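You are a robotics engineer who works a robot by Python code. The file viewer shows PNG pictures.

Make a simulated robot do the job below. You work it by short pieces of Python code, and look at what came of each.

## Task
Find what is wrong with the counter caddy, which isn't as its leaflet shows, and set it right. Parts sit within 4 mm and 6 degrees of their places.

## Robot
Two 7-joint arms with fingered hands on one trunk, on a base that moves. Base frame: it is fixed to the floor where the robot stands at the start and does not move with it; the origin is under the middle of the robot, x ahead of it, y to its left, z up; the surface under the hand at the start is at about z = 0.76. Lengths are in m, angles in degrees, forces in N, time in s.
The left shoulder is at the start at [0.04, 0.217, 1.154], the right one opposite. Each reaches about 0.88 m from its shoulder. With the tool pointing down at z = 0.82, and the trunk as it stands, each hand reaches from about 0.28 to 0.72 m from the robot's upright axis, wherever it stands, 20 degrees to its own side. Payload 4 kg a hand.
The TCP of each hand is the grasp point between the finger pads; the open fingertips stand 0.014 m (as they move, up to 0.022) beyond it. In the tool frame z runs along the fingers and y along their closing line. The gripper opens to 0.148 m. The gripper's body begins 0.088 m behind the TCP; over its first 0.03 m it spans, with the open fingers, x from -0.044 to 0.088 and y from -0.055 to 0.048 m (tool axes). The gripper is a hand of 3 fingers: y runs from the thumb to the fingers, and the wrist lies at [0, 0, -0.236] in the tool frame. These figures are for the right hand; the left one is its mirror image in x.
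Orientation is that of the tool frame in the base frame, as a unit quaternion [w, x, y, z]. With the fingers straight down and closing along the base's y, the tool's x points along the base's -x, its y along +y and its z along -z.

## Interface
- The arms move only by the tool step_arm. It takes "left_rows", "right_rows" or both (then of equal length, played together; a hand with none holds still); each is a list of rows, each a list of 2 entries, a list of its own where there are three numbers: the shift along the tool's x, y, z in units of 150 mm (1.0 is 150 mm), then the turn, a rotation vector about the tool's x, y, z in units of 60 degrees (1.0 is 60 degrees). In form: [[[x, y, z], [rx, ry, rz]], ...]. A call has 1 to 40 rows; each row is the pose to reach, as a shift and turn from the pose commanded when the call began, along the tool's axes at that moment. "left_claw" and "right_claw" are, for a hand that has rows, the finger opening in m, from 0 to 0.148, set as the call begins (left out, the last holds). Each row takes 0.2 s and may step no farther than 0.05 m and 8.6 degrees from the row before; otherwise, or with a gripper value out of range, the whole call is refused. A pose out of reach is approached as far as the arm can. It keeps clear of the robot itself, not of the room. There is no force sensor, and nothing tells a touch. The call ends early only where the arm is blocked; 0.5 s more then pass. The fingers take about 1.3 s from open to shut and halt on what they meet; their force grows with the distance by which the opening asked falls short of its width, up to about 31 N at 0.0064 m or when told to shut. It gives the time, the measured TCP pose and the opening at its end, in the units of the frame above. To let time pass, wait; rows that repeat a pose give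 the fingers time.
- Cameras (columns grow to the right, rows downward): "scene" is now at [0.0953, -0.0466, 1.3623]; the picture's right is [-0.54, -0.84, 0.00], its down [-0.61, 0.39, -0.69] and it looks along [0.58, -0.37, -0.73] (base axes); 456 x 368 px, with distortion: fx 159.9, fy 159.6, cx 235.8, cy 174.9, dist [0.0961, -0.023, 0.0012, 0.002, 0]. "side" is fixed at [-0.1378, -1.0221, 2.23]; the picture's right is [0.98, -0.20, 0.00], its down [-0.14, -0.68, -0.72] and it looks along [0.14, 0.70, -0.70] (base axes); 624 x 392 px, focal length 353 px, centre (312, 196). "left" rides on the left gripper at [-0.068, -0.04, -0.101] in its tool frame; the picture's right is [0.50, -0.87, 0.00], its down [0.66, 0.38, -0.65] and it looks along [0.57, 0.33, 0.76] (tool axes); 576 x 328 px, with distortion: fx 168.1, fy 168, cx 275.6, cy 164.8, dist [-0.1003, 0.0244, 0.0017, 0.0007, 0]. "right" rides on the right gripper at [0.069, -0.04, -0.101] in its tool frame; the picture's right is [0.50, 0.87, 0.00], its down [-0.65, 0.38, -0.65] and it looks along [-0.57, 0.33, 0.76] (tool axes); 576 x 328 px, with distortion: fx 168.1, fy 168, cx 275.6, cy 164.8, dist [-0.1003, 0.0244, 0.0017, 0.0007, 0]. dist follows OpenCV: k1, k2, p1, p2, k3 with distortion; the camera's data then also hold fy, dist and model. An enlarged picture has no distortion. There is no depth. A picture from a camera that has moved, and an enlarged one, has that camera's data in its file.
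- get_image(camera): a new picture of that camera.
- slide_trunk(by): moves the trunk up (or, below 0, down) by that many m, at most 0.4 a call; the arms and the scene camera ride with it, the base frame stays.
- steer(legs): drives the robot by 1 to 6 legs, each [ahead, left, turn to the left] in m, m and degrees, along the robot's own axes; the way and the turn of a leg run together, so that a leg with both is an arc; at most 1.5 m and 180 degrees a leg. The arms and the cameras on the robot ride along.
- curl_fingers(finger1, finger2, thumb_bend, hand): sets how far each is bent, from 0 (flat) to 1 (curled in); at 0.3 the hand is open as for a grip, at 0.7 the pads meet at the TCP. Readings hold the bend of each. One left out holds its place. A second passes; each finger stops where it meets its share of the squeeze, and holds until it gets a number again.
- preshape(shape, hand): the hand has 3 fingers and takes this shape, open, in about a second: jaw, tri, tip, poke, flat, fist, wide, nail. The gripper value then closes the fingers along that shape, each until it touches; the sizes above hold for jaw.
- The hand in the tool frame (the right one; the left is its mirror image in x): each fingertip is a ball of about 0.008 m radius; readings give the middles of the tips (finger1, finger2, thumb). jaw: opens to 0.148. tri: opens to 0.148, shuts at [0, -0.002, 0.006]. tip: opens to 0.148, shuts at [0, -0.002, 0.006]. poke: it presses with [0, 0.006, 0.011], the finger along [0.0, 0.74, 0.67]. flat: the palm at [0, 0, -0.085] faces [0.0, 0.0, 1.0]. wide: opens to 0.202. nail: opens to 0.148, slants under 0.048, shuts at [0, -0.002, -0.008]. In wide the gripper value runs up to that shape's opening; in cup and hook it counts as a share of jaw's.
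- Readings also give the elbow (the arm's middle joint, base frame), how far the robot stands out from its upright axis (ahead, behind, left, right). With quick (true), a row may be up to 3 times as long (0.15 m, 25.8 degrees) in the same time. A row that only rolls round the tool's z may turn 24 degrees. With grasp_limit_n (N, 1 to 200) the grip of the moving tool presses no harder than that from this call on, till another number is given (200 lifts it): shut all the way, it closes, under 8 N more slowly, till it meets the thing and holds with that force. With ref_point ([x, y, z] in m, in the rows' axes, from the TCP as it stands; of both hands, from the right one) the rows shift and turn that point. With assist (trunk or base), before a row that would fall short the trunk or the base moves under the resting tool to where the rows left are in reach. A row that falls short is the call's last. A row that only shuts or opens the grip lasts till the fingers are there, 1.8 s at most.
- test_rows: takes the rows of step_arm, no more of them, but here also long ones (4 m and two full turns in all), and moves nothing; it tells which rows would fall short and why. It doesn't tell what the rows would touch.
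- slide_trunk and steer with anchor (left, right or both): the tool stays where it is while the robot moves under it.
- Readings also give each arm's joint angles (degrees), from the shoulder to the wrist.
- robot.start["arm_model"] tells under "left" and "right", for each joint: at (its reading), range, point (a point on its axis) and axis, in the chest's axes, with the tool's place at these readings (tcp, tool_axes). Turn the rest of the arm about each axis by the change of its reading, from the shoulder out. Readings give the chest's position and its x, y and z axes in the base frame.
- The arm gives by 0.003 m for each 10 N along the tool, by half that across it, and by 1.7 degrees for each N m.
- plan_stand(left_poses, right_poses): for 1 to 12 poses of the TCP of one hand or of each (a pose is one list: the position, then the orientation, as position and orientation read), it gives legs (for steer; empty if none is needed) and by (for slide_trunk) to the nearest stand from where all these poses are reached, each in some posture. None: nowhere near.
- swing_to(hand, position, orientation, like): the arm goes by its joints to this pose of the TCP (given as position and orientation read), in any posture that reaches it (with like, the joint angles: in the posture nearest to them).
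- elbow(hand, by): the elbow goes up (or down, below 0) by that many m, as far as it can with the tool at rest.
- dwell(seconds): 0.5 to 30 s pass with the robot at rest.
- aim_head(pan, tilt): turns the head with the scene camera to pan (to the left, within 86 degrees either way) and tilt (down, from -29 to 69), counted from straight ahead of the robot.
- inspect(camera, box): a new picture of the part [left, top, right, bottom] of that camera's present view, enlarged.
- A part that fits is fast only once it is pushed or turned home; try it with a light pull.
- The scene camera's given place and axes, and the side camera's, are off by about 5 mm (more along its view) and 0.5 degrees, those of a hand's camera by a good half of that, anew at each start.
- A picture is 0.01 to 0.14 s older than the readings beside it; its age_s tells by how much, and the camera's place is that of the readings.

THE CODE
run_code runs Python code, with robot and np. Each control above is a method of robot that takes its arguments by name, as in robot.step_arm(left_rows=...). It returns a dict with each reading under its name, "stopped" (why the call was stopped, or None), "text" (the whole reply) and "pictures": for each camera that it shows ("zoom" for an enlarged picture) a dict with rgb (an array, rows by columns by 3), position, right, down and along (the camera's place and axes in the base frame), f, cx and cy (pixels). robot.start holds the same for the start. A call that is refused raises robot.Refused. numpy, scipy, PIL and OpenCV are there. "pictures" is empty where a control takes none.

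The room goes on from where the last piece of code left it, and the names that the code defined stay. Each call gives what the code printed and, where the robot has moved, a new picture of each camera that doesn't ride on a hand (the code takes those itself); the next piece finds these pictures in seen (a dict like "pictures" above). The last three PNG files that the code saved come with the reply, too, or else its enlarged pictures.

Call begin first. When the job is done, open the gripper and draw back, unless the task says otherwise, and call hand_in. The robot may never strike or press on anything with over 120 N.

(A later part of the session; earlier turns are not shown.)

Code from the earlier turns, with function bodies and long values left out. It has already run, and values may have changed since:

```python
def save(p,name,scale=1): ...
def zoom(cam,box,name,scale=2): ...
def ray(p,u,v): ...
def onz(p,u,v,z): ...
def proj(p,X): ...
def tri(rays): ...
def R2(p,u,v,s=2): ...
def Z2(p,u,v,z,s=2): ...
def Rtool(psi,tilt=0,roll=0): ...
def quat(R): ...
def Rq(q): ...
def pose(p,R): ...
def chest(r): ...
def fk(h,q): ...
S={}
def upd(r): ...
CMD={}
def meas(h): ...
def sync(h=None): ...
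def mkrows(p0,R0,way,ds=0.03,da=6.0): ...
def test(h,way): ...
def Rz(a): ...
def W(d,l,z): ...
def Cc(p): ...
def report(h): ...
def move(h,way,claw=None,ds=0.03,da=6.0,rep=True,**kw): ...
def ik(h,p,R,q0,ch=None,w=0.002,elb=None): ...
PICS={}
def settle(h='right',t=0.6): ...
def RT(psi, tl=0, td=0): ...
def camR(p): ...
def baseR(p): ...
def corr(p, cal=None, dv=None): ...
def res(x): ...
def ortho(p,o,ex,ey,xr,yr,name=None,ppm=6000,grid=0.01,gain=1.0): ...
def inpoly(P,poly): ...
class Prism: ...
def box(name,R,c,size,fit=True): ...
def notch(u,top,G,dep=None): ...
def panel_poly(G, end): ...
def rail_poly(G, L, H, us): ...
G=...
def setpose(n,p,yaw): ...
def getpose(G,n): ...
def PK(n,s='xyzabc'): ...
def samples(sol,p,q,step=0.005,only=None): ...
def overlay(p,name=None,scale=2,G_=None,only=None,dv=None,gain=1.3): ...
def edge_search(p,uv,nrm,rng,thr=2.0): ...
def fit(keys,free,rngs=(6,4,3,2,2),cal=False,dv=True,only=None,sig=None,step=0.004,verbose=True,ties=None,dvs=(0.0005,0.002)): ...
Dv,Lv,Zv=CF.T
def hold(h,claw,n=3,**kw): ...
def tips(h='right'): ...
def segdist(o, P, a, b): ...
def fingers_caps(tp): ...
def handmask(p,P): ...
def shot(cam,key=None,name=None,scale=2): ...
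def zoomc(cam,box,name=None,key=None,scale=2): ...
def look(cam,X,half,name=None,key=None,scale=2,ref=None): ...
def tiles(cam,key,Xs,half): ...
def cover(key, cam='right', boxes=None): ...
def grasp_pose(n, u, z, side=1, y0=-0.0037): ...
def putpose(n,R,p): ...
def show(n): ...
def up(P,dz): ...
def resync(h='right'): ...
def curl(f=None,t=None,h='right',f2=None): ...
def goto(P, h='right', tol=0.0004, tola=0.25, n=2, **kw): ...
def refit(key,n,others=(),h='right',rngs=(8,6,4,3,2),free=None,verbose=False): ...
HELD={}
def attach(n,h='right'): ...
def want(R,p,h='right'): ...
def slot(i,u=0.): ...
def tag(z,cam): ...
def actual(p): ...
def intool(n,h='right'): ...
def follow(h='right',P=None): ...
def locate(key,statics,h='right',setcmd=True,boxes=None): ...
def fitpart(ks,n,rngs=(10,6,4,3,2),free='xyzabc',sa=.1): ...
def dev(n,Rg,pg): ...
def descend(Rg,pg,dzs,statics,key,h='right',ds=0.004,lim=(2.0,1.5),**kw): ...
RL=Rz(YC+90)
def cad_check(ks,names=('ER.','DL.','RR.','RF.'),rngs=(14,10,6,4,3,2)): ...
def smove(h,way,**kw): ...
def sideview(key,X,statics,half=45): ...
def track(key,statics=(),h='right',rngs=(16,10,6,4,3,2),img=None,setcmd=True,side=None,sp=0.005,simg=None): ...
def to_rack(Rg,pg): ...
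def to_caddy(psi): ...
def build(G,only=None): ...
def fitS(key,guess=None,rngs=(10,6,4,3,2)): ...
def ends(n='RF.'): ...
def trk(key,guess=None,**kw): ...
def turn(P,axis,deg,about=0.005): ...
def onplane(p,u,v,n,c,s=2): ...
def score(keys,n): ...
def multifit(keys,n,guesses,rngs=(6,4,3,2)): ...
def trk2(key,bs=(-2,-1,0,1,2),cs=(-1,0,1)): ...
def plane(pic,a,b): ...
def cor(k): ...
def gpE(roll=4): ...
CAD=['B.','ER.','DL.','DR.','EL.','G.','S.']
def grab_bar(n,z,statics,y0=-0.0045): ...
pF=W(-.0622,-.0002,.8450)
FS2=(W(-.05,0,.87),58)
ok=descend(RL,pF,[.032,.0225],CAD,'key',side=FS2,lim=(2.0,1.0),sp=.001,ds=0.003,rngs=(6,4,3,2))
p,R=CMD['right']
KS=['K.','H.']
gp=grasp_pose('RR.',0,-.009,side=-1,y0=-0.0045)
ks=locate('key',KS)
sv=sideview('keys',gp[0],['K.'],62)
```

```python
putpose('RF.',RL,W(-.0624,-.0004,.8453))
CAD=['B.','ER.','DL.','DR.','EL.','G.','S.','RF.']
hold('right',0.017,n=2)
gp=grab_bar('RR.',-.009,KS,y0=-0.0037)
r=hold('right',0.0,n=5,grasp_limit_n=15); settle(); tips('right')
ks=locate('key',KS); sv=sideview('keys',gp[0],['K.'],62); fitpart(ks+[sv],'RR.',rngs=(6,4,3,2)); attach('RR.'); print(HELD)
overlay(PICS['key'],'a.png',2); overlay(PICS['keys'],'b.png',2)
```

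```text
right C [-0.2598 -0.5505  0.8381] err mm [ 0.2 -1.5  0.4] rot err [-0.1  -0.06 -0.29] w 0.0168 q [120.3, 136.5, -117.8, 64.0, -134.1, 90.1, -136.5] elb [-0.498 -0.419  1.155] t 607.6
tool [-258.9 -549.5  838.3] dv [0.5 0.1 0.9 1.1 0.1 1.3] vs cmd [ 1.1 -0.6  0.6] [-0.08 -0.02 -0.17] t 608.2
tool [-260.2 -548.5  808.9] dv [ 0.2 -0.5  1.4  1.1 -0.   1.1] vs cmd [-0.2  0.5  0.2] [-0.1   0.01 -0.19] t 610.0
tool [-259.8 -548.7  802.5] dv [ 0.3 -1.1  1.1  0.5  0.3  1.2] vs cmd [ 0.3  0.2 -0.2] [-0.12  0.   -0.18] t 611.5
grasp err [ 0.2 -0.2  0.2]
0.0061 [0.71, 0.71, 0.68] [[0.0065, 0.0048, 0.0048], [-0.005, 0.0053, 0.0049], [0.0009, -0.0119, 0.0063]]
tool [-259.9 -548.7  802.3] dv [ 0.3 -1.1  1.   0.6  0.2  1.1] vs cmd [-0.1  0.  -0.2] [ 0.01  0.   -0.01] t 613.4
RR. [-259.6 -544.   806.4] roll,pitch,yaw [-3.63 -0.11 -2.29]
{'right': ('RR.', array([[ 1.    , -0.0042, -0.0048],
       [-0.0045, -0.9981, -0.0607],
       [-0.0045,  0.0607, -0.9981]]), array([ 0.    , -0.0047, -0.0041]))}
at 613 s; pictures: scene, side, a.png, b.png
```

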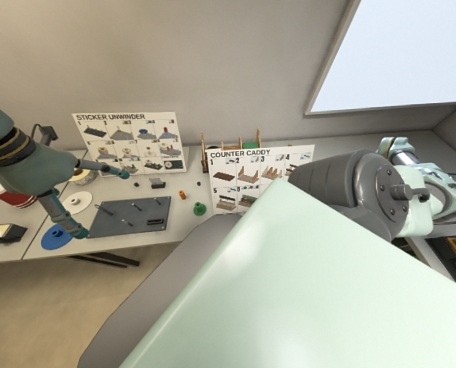

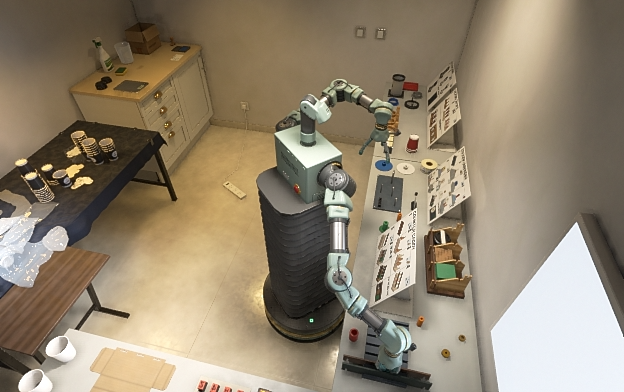

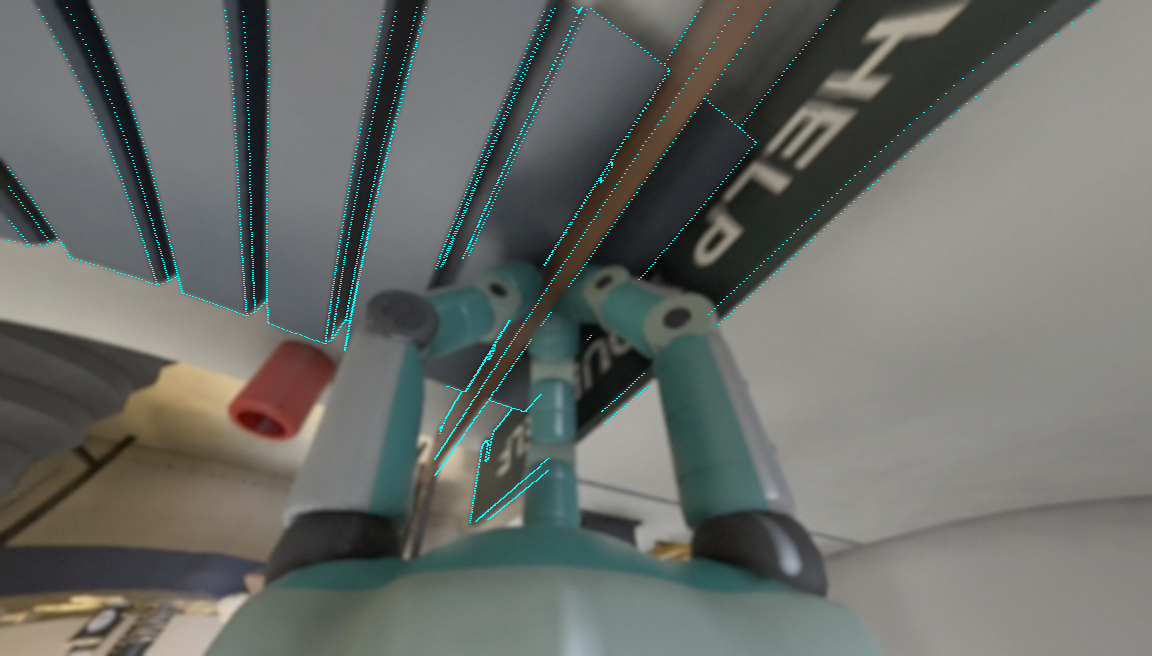

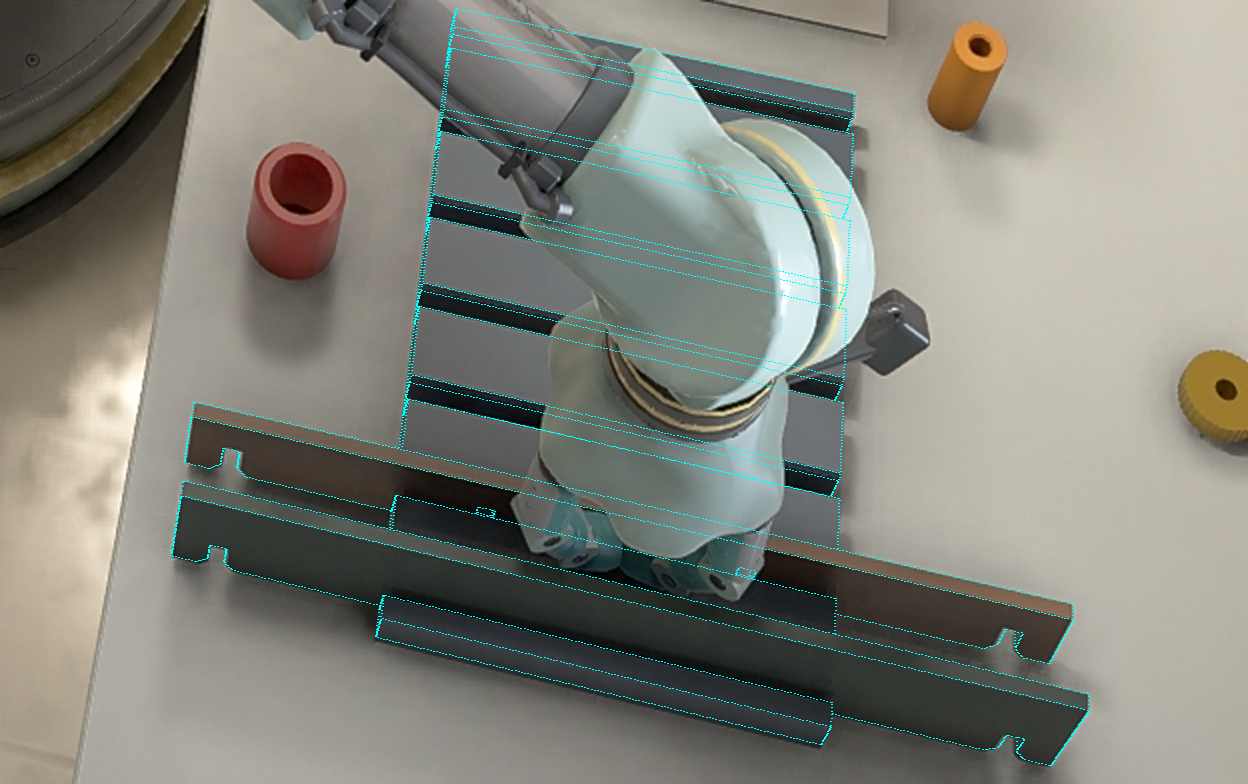

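```python
Xs=gp[0]+[0,0,.02]
move('right',up(CMD['right'],0.010),ds=0.003,rep=False); settle()
track('key',KS,side=(Xs,62),sp=.001,rngs=(8,6,4,3,2))
move('right',up(CMD['right'],0.025),ds=0.005,rep=False); settle()
track('key',KS,side=(Xs,62),sp=.001,rngs=(8,6,4,3,2))
move('right',up(CMD['right'],0.05),ds=0.012,rep=False); settle('right',1.0)
track('key',KS,side=(Xs+[0,0,.03],64),sp=.001,rngs=(8,6,4,3,2),img='a.png',simg='b.png'); tips('right')
```

```text
tool [-260.2 -549.   812.5] dv [ 0.4 -0.9  0.9  1.5  0.3  0.6] vs cmd [-0.3 -0.2  0.2] [ 0.03 -0.04  0.02] t 615.3
RR. [-260.  -544.2  816.8] roll,pitch,yaw [-3.61 -0.2  -2.37]
   in hand: turn [-0.02  0.05  0.1 ] shift [-0.1 -0.1 -0.2] now [-0.  -4.8 -4.4]
tool [-260.1 -549.1  837.6] dv [ 0.5 -0.7  0.5  0.7 -0.2  1.2] vs cmd [ 0.1 -0.1  0.1] [-0.02  0.01  0.01] t 617.3
RR. [-259.7 -544.3  841.9] roll,pitch,yaw [-3.54 -0.15 -2.11]
   in hand: turn [ 0.08 -0.04 -0.26] shift [ 0.3 -0.  -0. ] now [ 0.2 -4.8 -4.4]
tool [-260.  -549.   886.8] dv [ 0.3 -0.2  1.   1.6  0.1  1.4] vs cmd [ 0.2  0.1 -0.8] [ 0.05  0.03 -0.03] t 619.9
RR. [-259.5 -544.   891.7] roll,pitch,yaw [-3.7  -0.12 -2.12]
   in hand: turn [-0.21 -0.   -0.02] shift [ 0.  -0.2 -0.5] now [ 0.2 -5.  -4.9]
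0.0056 [0.71, 0.71, 0.68] [[0.0065, 0.0048, 0.0048], [-0.005, 0.0053, 0.0049], [0.0009, -0.0119, 0.0063]]
at 620 s; pictures: scene, side, a.png, b.png
```

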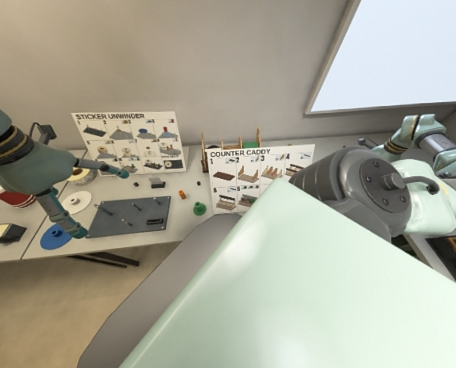

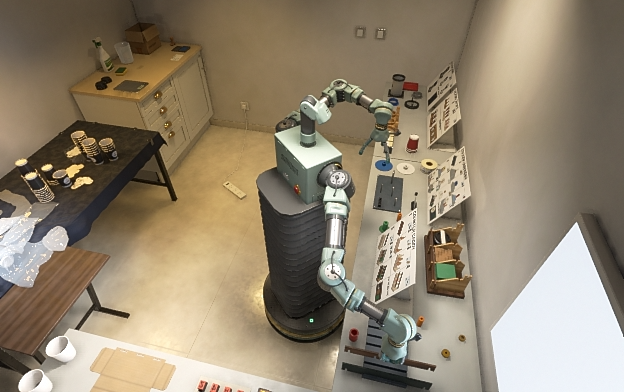

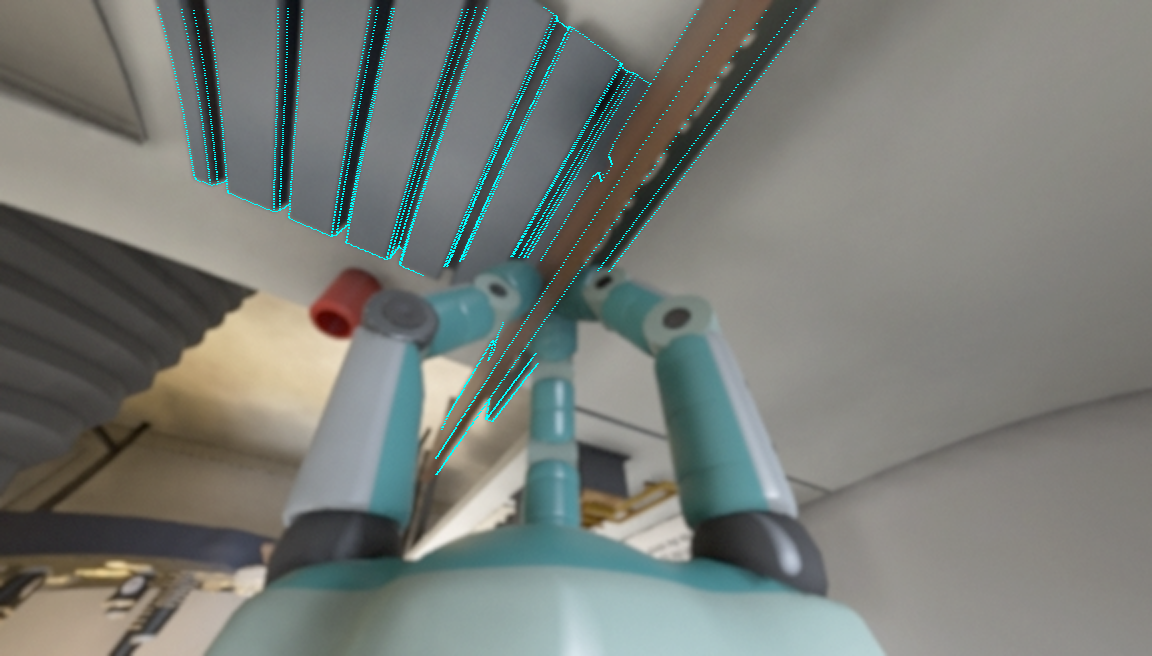

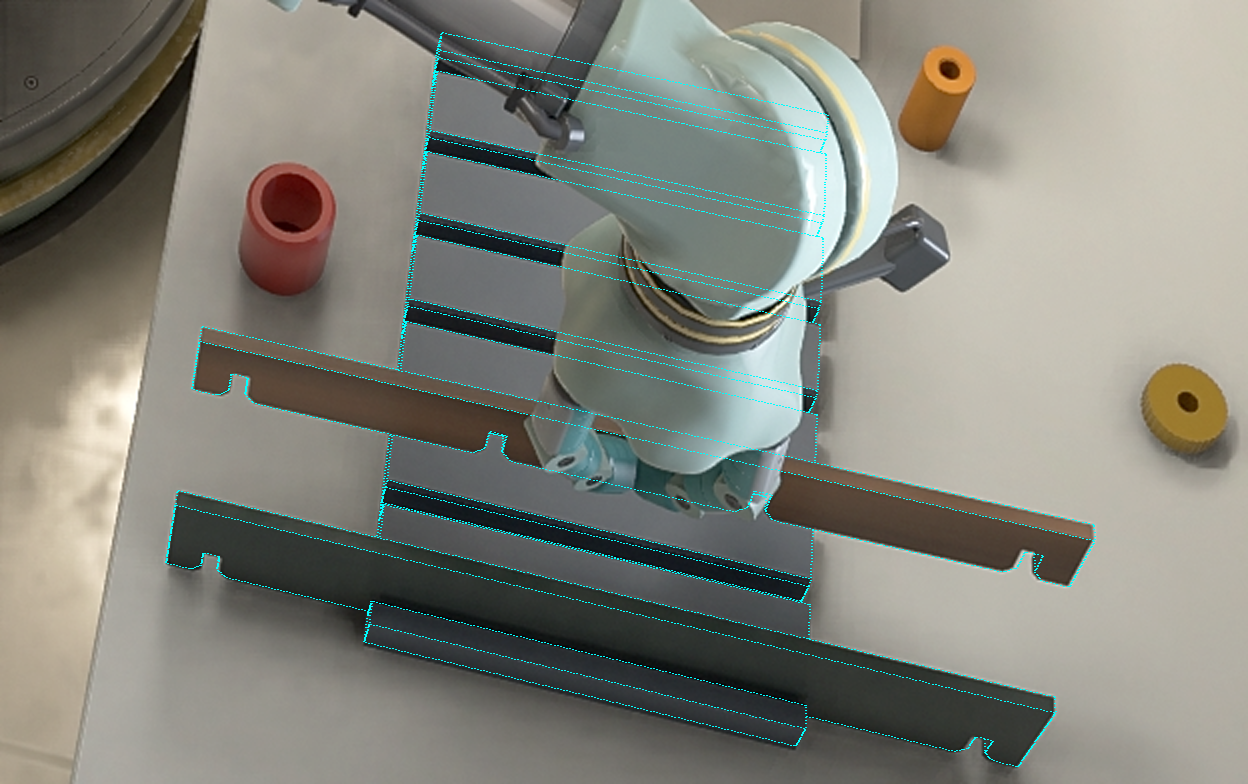

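```python
to_caddy(247.5)
pR=W(.0322,-.0003,.8850)
smove('right',[(W(-.01,-.03,1.07),Rtool(240)),want(RL,pR+[0,0,.12])],ds=0.015,da=4); settle()
if S['right_elbow'][2]<1.25:
    upd(robot.elbow(hand='right',by=0.04)); settle(); sync('right'); report('right')
RS2=(W(.02,0,.90),58)
track('key',CAD,side=(W(.02,0,.93),66),sp=.001,rngs=(10,6,4,3,2),img='a.png',simg='b.png'); dev('RR.',RL,pR+[0,0,.12]); ends('RR.'); report('right')
```

```text
right C [-0.0233 -0.0774  1.1005] err mm [-3.3  2.6  0.5] rot err [-0.25 -0.06  0.28] w 0.0056 q [74.5, 78.6, -60.9, 89.5, -140.9, 130.4, -142.9] elb [-0.218 -0.272  1.275] t 626.3
right C [0.033  0.0017 0.9987] err mm [-3.9  2.3 -1.1] rot err [ 0.07 -0.03  0.01] w 0.0056 q [75.3, 60.9, -73.8, 63.7, -132.7, 112.8, -172.2] elb [-0.178 -0.172  1.244] t 630.1
right C [0.0329 0.0015 0.9987] err mm [0. 0. 0.] rot err [0. 0. 0.] w 0.0056 q [81.6, 61.5, -84.8, 63.7, -124.9, 107.7, -169.4] elb [-0.174 -0.174  1.258] t 632.4
tool [ 33.3   1.4 999.9] dv [ 0.1  0.3  0.4 -1.8 -1.5  0.2] vs cmd [ 0.4 -0.1  1.2] [-0.13 -0.11  0.07] t 632.4
RR. [  28.8    1.6 1004.5] roll,pitch,yaw [-0.11  0.21 90.19]
   in hand: turn [ 0.03 -0.15 -0.1 ] shift [-0.1  0.3  0.5] now [ 0.1 -4.7 -4.4]
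   off target [ 1.9  3.4 -0.5] [-0.11  0.21  0.19]
   ends z [np.float64(1005.1), np.float64(1004.0)] d [np.float64(29.3), np.float64(28.3)]
right C [0.0329 0.0015 0.9987] err mm [-0.4  0.1 -1.2] rot err [ 0.13  0.11 -0.07] w 0.0056 q [81.6, 61.5, -84.8, 63.7, -124.9, 107.7, -169.4] elb [-0.174 -0.174  1.258] t 632.4
at 632 s; pictures: scene, side, a.png, b.png
```

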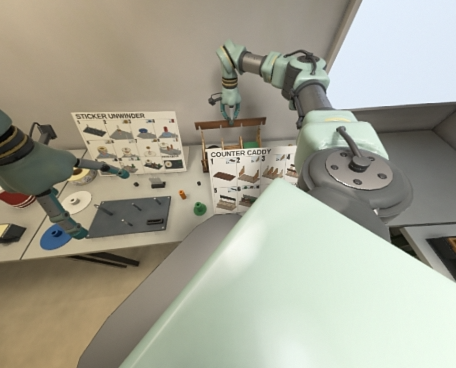

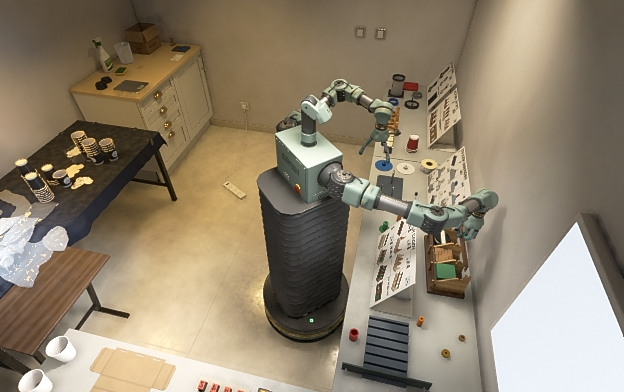

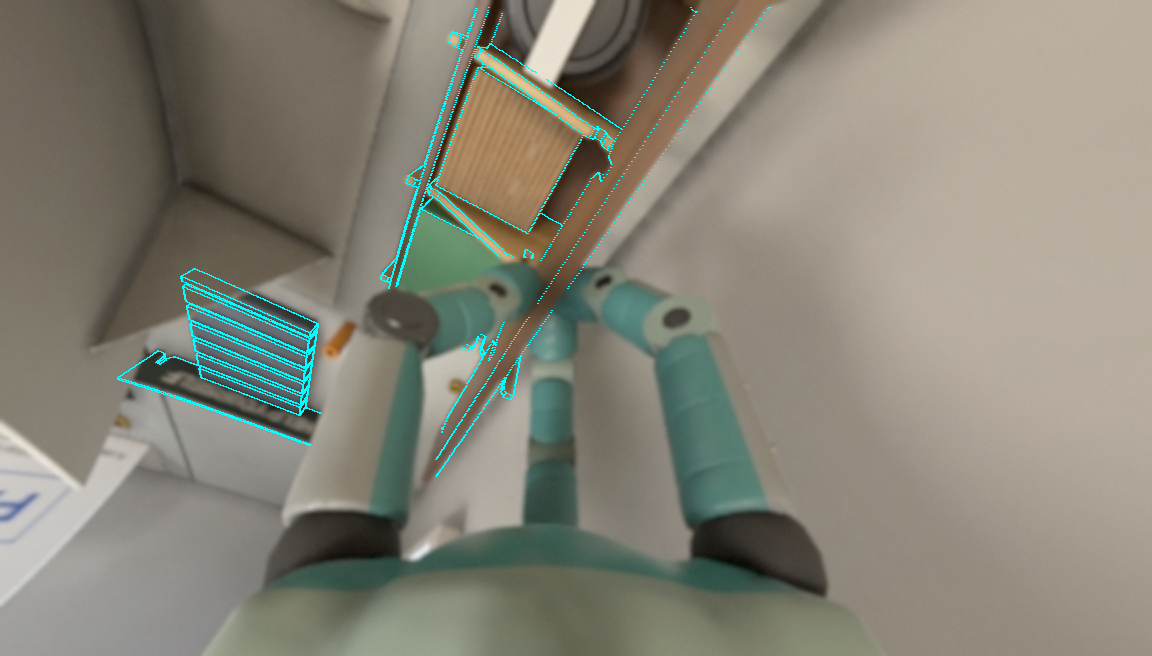

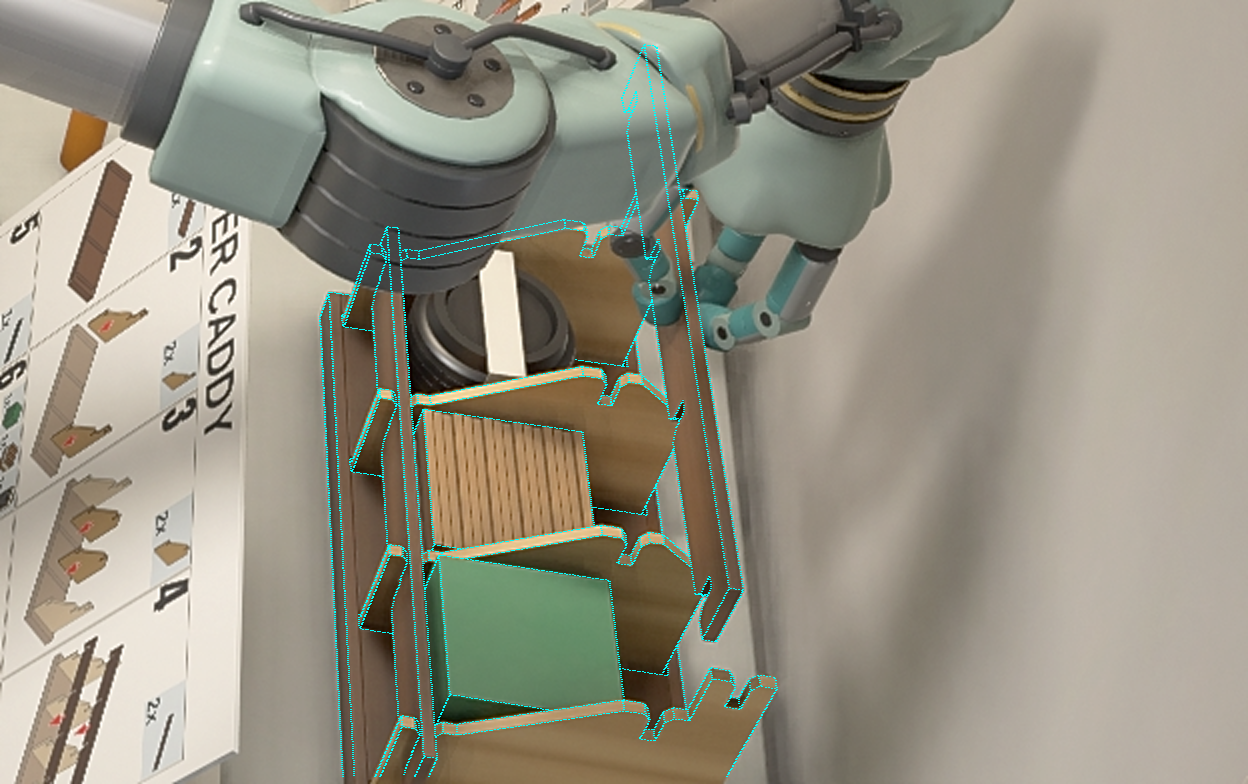

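```python
print(test('right',want(RL,pR)))
ok=descend(RL,pR,[.085,.058,.045],CAD,'key',side=RS2,lim=(2.5,1.2),sp=.001,ds=0.008,rngs=(6,4,3,2))
ends('RR.'); overlay(PICS['key'],'a.png',2); overlay(PICS['keys'],'b.png',2); overlay(PICS['key_1'],'c.png',2)
print(ok); report('right'); tips('right')
```

```text
Traceback (most recent call last):
  File "code123", line 1, in <module>
    print(test('right',want(RL,pR)))
          ~~~~^^^^^^^^^^^^^^^^^^^^^
  File "code11", line 18, in test
    p0,R0=CMD[h]; r=robot.test_rows(**{h+'_rows':mkrows(p0,R0,way,ds=1,da=170)}); return r['text']
                                                 ~~~~~~^^^^^^^^^^^^^^^^^^^^^^^
  File "code11", line 9, in mkrows
    for p1,R1 in way:
        ^^^^^
ValueError: too many values to unpack (expected 2)
at 632 s; pictures: none, as the robot has not moved
```

```python
print(test('right',[want(RL,pR)]))
ok=descend(RL,pR,[.085,.058,.045],CAD,'key',side=RS2,lim=(2.5,1.2),sp=.001,ds=0.008,rngs=(6,4,3,2))
ends('RR.'); overlay(PICS['key'],'a.png',2); overlay(PICS['keys'],'b.png',2); overlay(PICS['key_1'],'c.png',2)
print(ok); report('right'); tips('right')
```

```text
every row is in reach
right fingertips at the last pose, as now bent (base frame): [[0.744, -0.174, 0.876], [0.739, -0.184, 0.875], [0.726, -0.173, 0.875]]
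tool [ 37.   -0.8 965.6] dv [-0.8  0.2  0.5 -0.5  2.1  0.3] vs cmd [ 0.4 -0.4  0.3] [-0.25  0.12  0.13] t 634.2
RR. [ 32.9  -0.7 968.9] roll,pitch,yaw [ 0.38  0.26 90.04]
   in hand: turn [ 0.26 -0.01  0.09] shift [-0.   0.4  1.3] now [ 0.  -4.4 -3.1]
   off target [-0.4 -0.7 -1.1] [0.38 0.26 0.04]
tool [ 36.8  -0.6 939.3] dv [ 0.1  0.1  0.6 -0.8  0.4 -0.5] vs cmd [ 0.4 -0.2 -0.4] [ 0.14 -0.11  0.04] t 636.1
RR. [ 32.6  -0.5 942.7] roll,pitch,yaw [-0.1 -0.2 90.1]
   in hand: turn [ 0.01  0.06 -0.06] shift [ 0.1  0.1 -0.1] now [ 0.1 -4.3 -3.2]
   off target [-0.2 -0.4 -0.3] [-0.1 -0.2  0.1]
tool [ 36.    0.1 926.9] dv [-0.6  0.2  0.5  0.3  0.6  0.1] vs cmd [-0.3  0.5  0.3] [ 0.23 -0.08  0.09] t 637.4
RR. [ 31.9   0.3 929.7] roll,pitch,yaw [-0.09 -0.11 90.07]
   in hand: turn [-0.   -0.12  0.03] shift [0.  0.1 0.6] now [ 0.2 -4.2 -2.6]
   off target [ 0.6  0.3 -0.3] [-0.09 -0.11  0.07]
   ends z [np.float64(929.4), np.float64(929.9)] d [np.float64(32.1), np.float64(31.7)]
True
right C [0.037  0.0005 0.926 ] err mm [ 1.   0.4 -0.9] rot err [-0.01 -0.09 -0.01] w 0.0056 q [71.9, 59.1, -82.3, 59.0, -121.0, 96.6, -167.1] elb [-0.176 -0.165  1.225] t 637.4
0.0056 [0.71, 0.71, 0.68] [[0.0065, 0.0048, 0.0048], [-0.005, 0.0053, 0.0049], [0.0009, -0.0119, 0.0063]]
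at 637 s; pictures: scene, side, a.png, b.png, c.png
```

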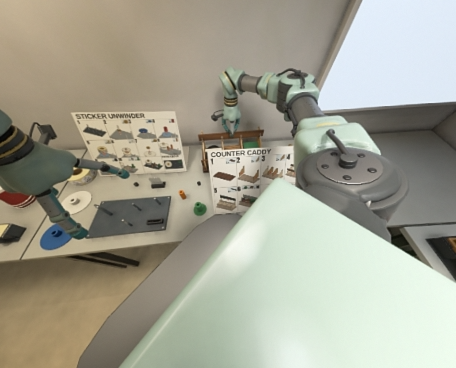

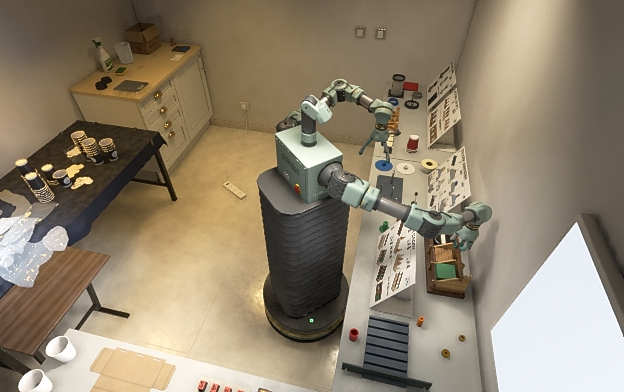

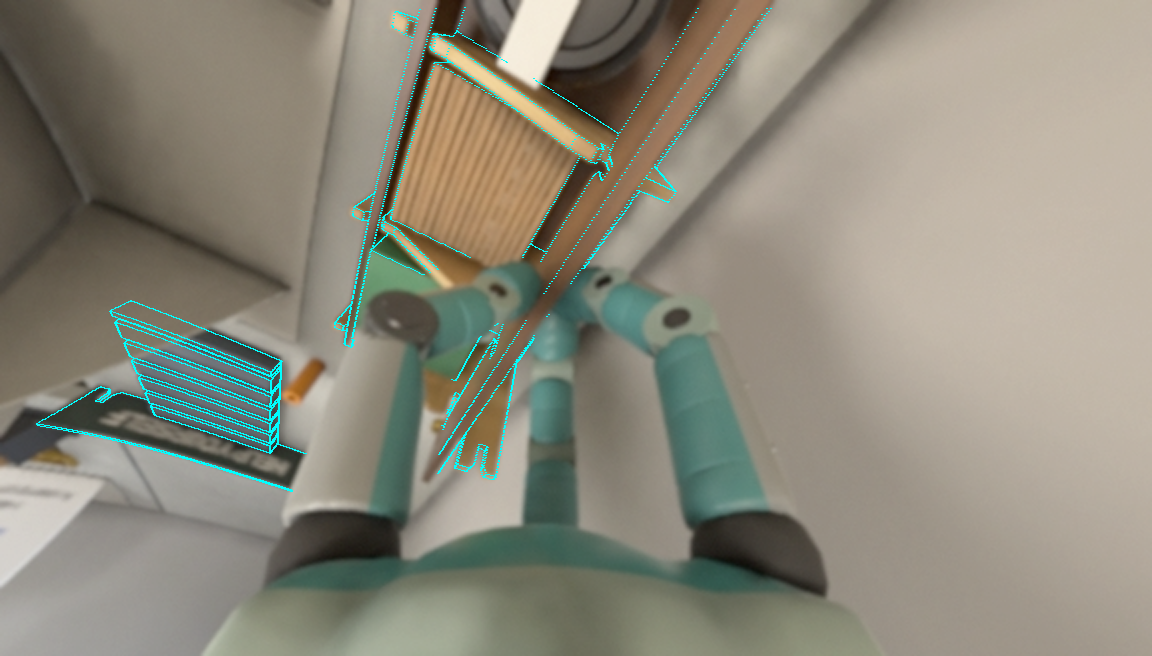

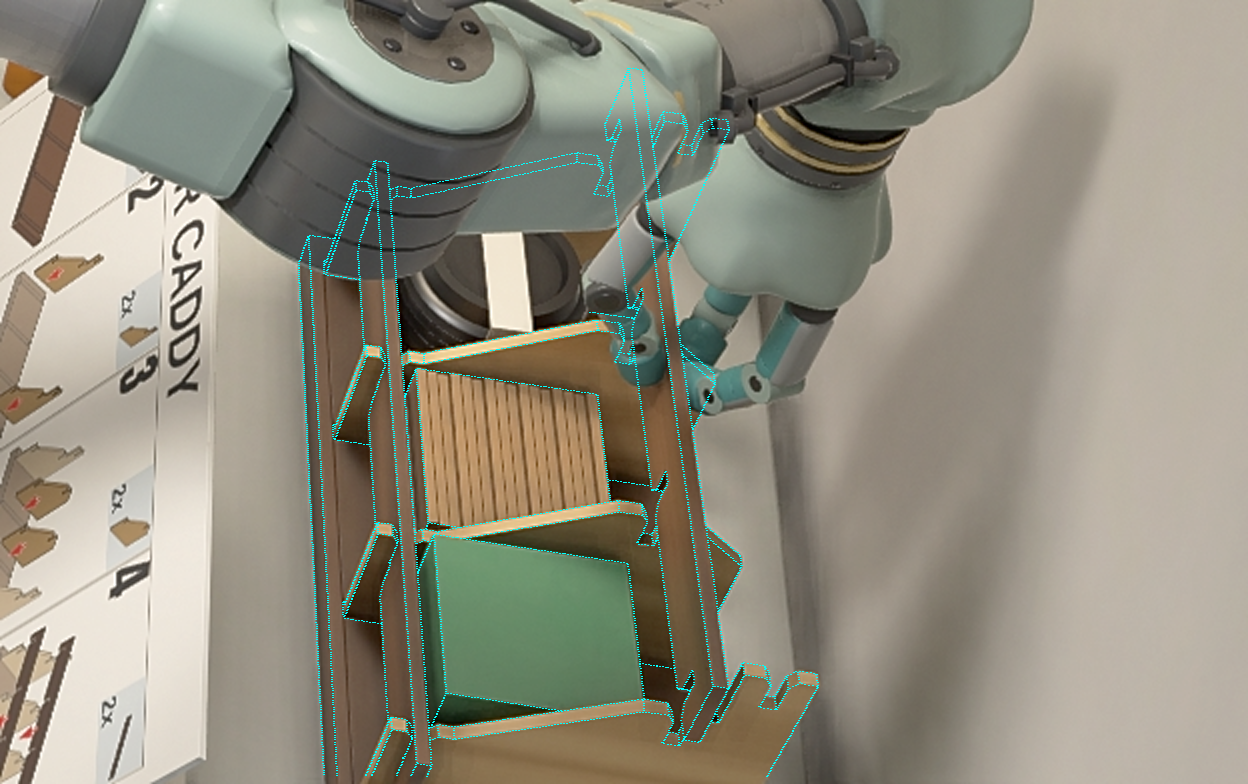

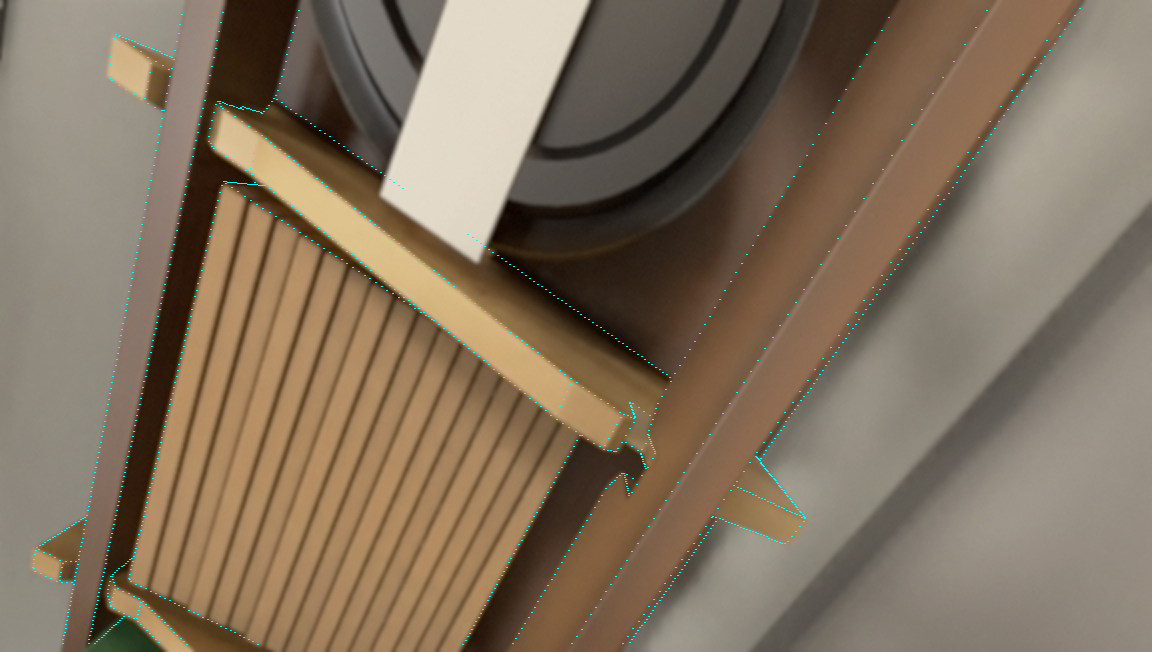

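```python
ok=descend(RL,pR,[.033,.022,.012,.003],CAD,'key',side=RS2,lim=(2.0,1.0),sp=.001,ds=0.003,rngs=(6,4,3,2))
ends('RR.'); overlay(PICS['key'],'a.png',2); overlay(PICS['keys'],'b.png',2); overlay(PICS['key_1'],'c.png',2)
print(ok); report('right'); tips('right')
```

```text
tool [ 36.7  -0.2 915.5] dv [-0.  -0.1  1.  -0.8  0.   0.2] vs cmd [0.4 0.2 0.3] [ 0.09 -0.15  0.09] t 639.0
RR. [ 32.7  -0.1 918.1] roll,pitch,yaw [-0.03  0.11 90.04]
   in hand: turn [ 0.11 -0.19  0.06] shift [-0.   0.1  0.2] now [ 0.1 -4.1 -2.4]
   off target [ 0.2 -0.5  0.1] [-0.03  0.11  0.04]
tool [ 35.5  -0.6 904.6] dv [-0.5 -0.7 -0.1 -0.8 -0.1 -1.9] vs cmd [-0.7 -0.1  0.3] [-0.09  0.18 -0.47] t 640.6
RR. [ 31.6  -0.3 906.9] roll,pitch,yaw [ 0.27  0.19 89.48]
   in hand: turn [ 0.08 -0.09  0.05] shift [0.1 0.1 0.3] now [ 0.2 -4.  -2.1]
   off target [-0.   0.6 -0.1] [ 0.27  0.19 -0.52]
tool [ 36.2  -0.8 895. ] dv [-0.1  0.  -0.1 -1.4  0.3 -0.5] vs cmd [ 0.1 -0.3  0.3] [-0.18  0.33 -0.04] t 643.2
RR. [ 32.4  -1.  897. ] roll,pitch,yaw [ 0.56 -0.13 89.84]
   in hand: turn [0.22 0.32 0.1 ] shift [-0.5  0.2  0.3] now [-0.3 -3.8 -1.8]
   off target [-0.7 -0.2  0. ] [ 0.56 -0.13 -0.16]
tool [ 36.5  -0.6 886. ] dv [-0.9 -0.7  0.9 -0.4  0.1 -1. ] vs cmd [ 0.5 -0.6 -0. ] [-0.02 -0.25  0.32] t 644.8
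RR. [ 32.8  -0.8 887.8] roll,pitch,yaw [-0.04 -0.05 89.93]
   in hand: turn [0.21 0.09 0.39] shift [0.1 0.1 0.1] now [-0.2 -3.8 -1.7]
   off target [-0.5 -0.6 -0.2] [-0.04 -0.05 -0.07]
   ends z [np.float64(887.7), np.float64(888.0)] d [np.float64(32.6), np.float64(33.0)]
True
right C [0.0365 0.001  0.8854] err mm [ 0.   1.6 -0.6] rot err [-0.    0.05  0.04] w 0.0056 q [67.1, 56.9, -81.4, 55.3, -119.4, 90.6, -166.7] elb [-0.18  -0.154  1.202] t 644.8
0.0056 [0.71, 0.71, 0.68] [[0.0065, 0.0048, 0.0048], [-0.005, 0.0053, 0.0049], [0.0009, -0.0119, 0.0063]]
at 645 s; pictures: scene, side, a.png, b.png, c.png
```

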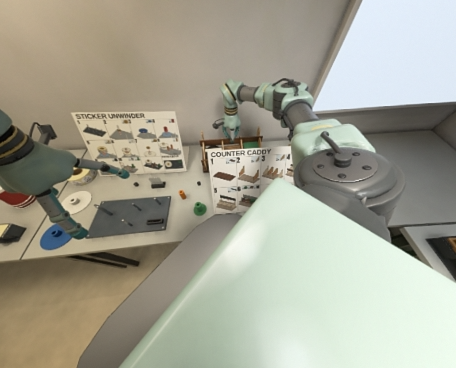

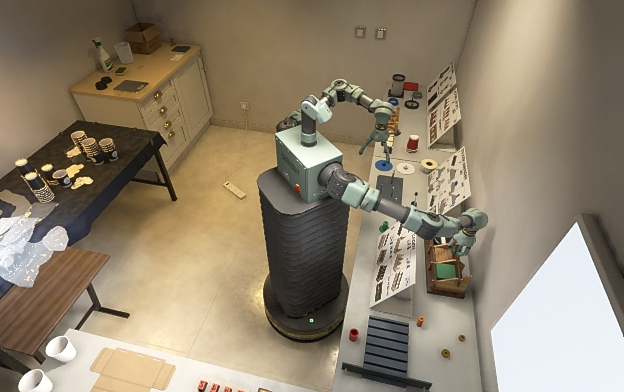

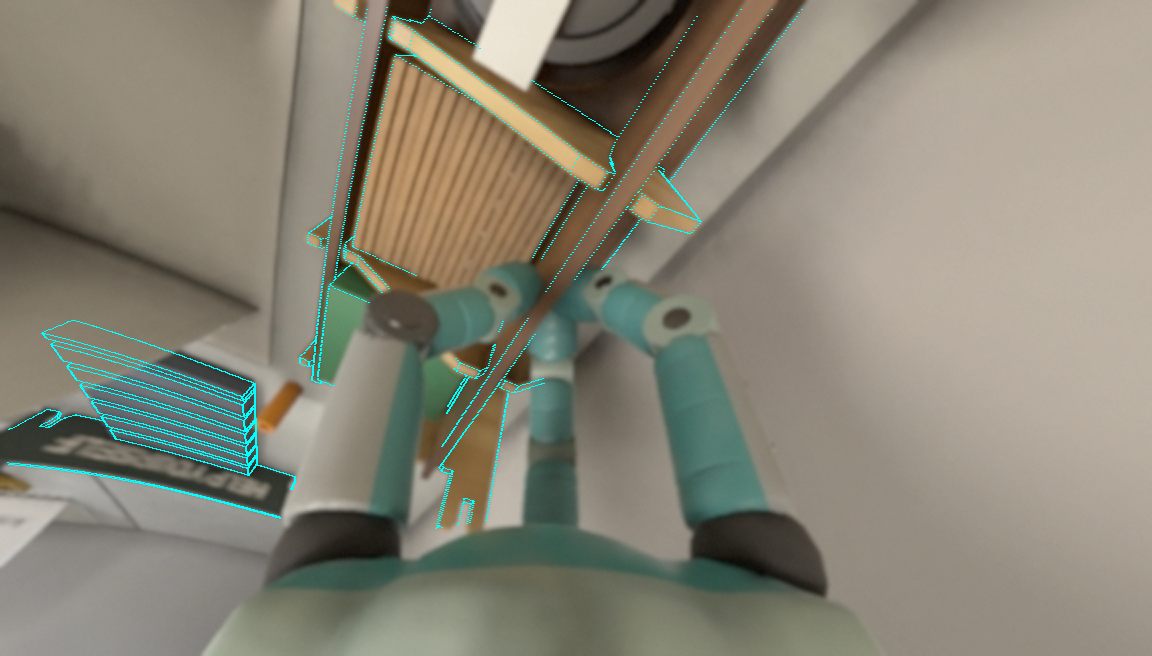

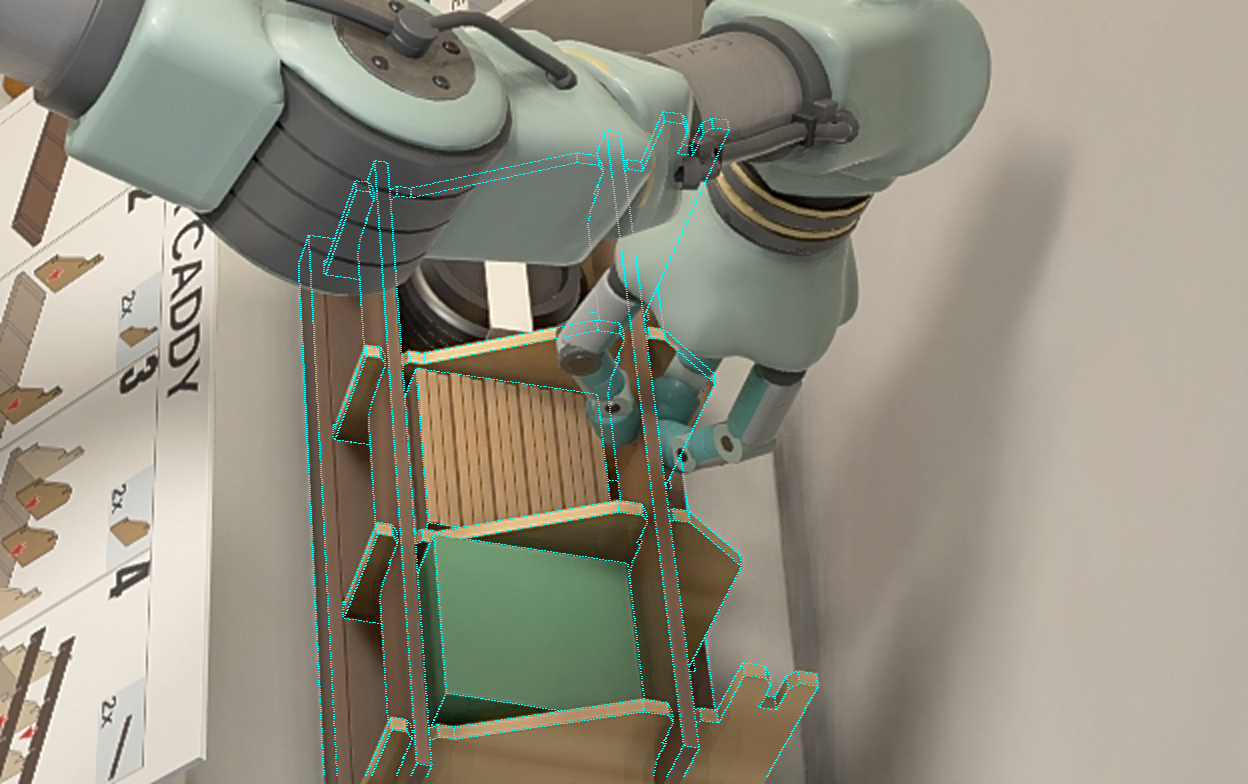

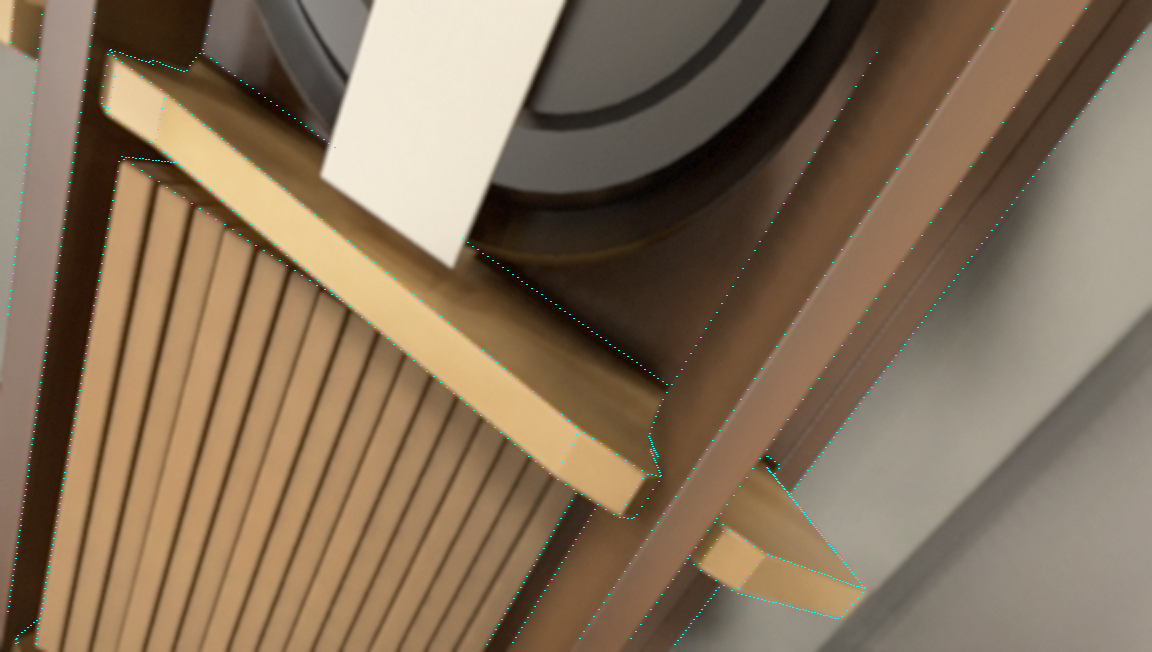

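```python
ok=descend(RL,pR,[.0],CAD,'key',side=RS2,lim=(2.0,1.0),sp=.001,ds=0.002,rngs=(6,4,3,2))
hold('right',0.018,n=3); HELD.pop('right'); settle()
ks=locate('key',CAD); sv=sideview('keys',RS2[0],CAD,58); fitpart(ks+[sv],'RR.',rngs=(4,3,2)); ends('RR.')
move('right',up(CMD['right'],0.03),ds=0.008,rep=False)
gp=grasp_pose('H.',0,-.014,side=-1,y0=-0.0042)
smove('right',[(W(.03,0,1.0),Rtool(244)),(W(0,-.03,1.10),Rtool(232)),(W(-.12,-.22,1.11),Rtool(195)),(W(-.23,-.5,1.10),Rtool(156)),(gp[0]+[0,0,.12],gp[1])],ds=0.025,da=5,claw=0.025); settle()
sv=sideview('kc',W(0,0,.85),['B.','G.','S.'],52)
cad_check([sv],names=('RF.','RR.'),rngs=(4,3,2)); ends('RF.'); ends('RR.'); overlay(PICS['kc'],'c.png',2)
KS=['K.']
ks=locate('key',KS); sv=sideview('keys',gp[0],['K.'],62)
fitpart(ks+[sv],'H.',rngs=(6,4,3,2))
overlay(PICS['key'],'a.png',2); overlay(PICS['keys'],'b.png',2)
```

```text
tool [ 36.1  -0.3 883.8] dv [-0.7  0.3  0.6 -0.1  0.3 -1. ] vs cmd [ 0.2 -0.2  0.7] [ 0.08 -0.01 -0.08] t 645.9
RR. [ 32.5  -0.7 885.7] roll,pitch,yaw [ 0.17  0.08 89.76]
   in hand: turn [ 0.19 -0.15  0.17] shift [-0.2  0.2  0. ] now [-0.5 -3.6 -1.7]
   off target [-0.4 -0.3  0.7] [ 0.17  0.08 -0.24]
tool [ 35.9   0.  883.7] dv [-0.7  0.2  0.6  0.1  0.3 -0.9] vs cmd [-0.2  0.3 -0.1] [0.01 0.02 0.01] t 647.9
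RR. [ 32.5  -0.8 883.5] roll,pitch,yaw [ 0.22  0.75 89.77]
   ends z [np.float64(885.5), np.float64(881.6)] d [np.float64(31.9), np.float64(33.1)]
right C [-0.2617 -0.5861  0.9371] err mm [-1.1  0.9 -2.3] rot err [-0.14  0.04 -0.07] w 0.0259 q [107.3, 134.2, -102.8, 63.9, -132.3, 101.6, -145.0] elb [-0.501 -0.439  1.211] t 657.6
RF. [-62.7  -0.3 845.1] roll,pitch,yaw [-0.1   0.08 89.96]
RR. [ 32.2   0.5 884.3] roll,pitch,yaw [-0.04 -0.05 90.13]
   ends z [np.float64(845.3), np.float64(844.9)] d [np.float64(-62.8), np.float64(-62.6)]
   ends z [np.float64(884.2), np.float64(884.4)] d [np.float64(32.5), np.float64(31.9)]
tool [-261.5 -587.   938.5] dv [ 0.6 -0.2  0.7  1.7 -1.3  1.2] vs cmd [-0.9  0.  -0.9] [-0.03 -0.08  0.04] t 658.2
H. [-260.2 -583.   827.5] roll,pitch,yaw [-0.35  0.1  -2.33]
at 658 s; pictures: scene, side, c.png, a.png, b.png
```

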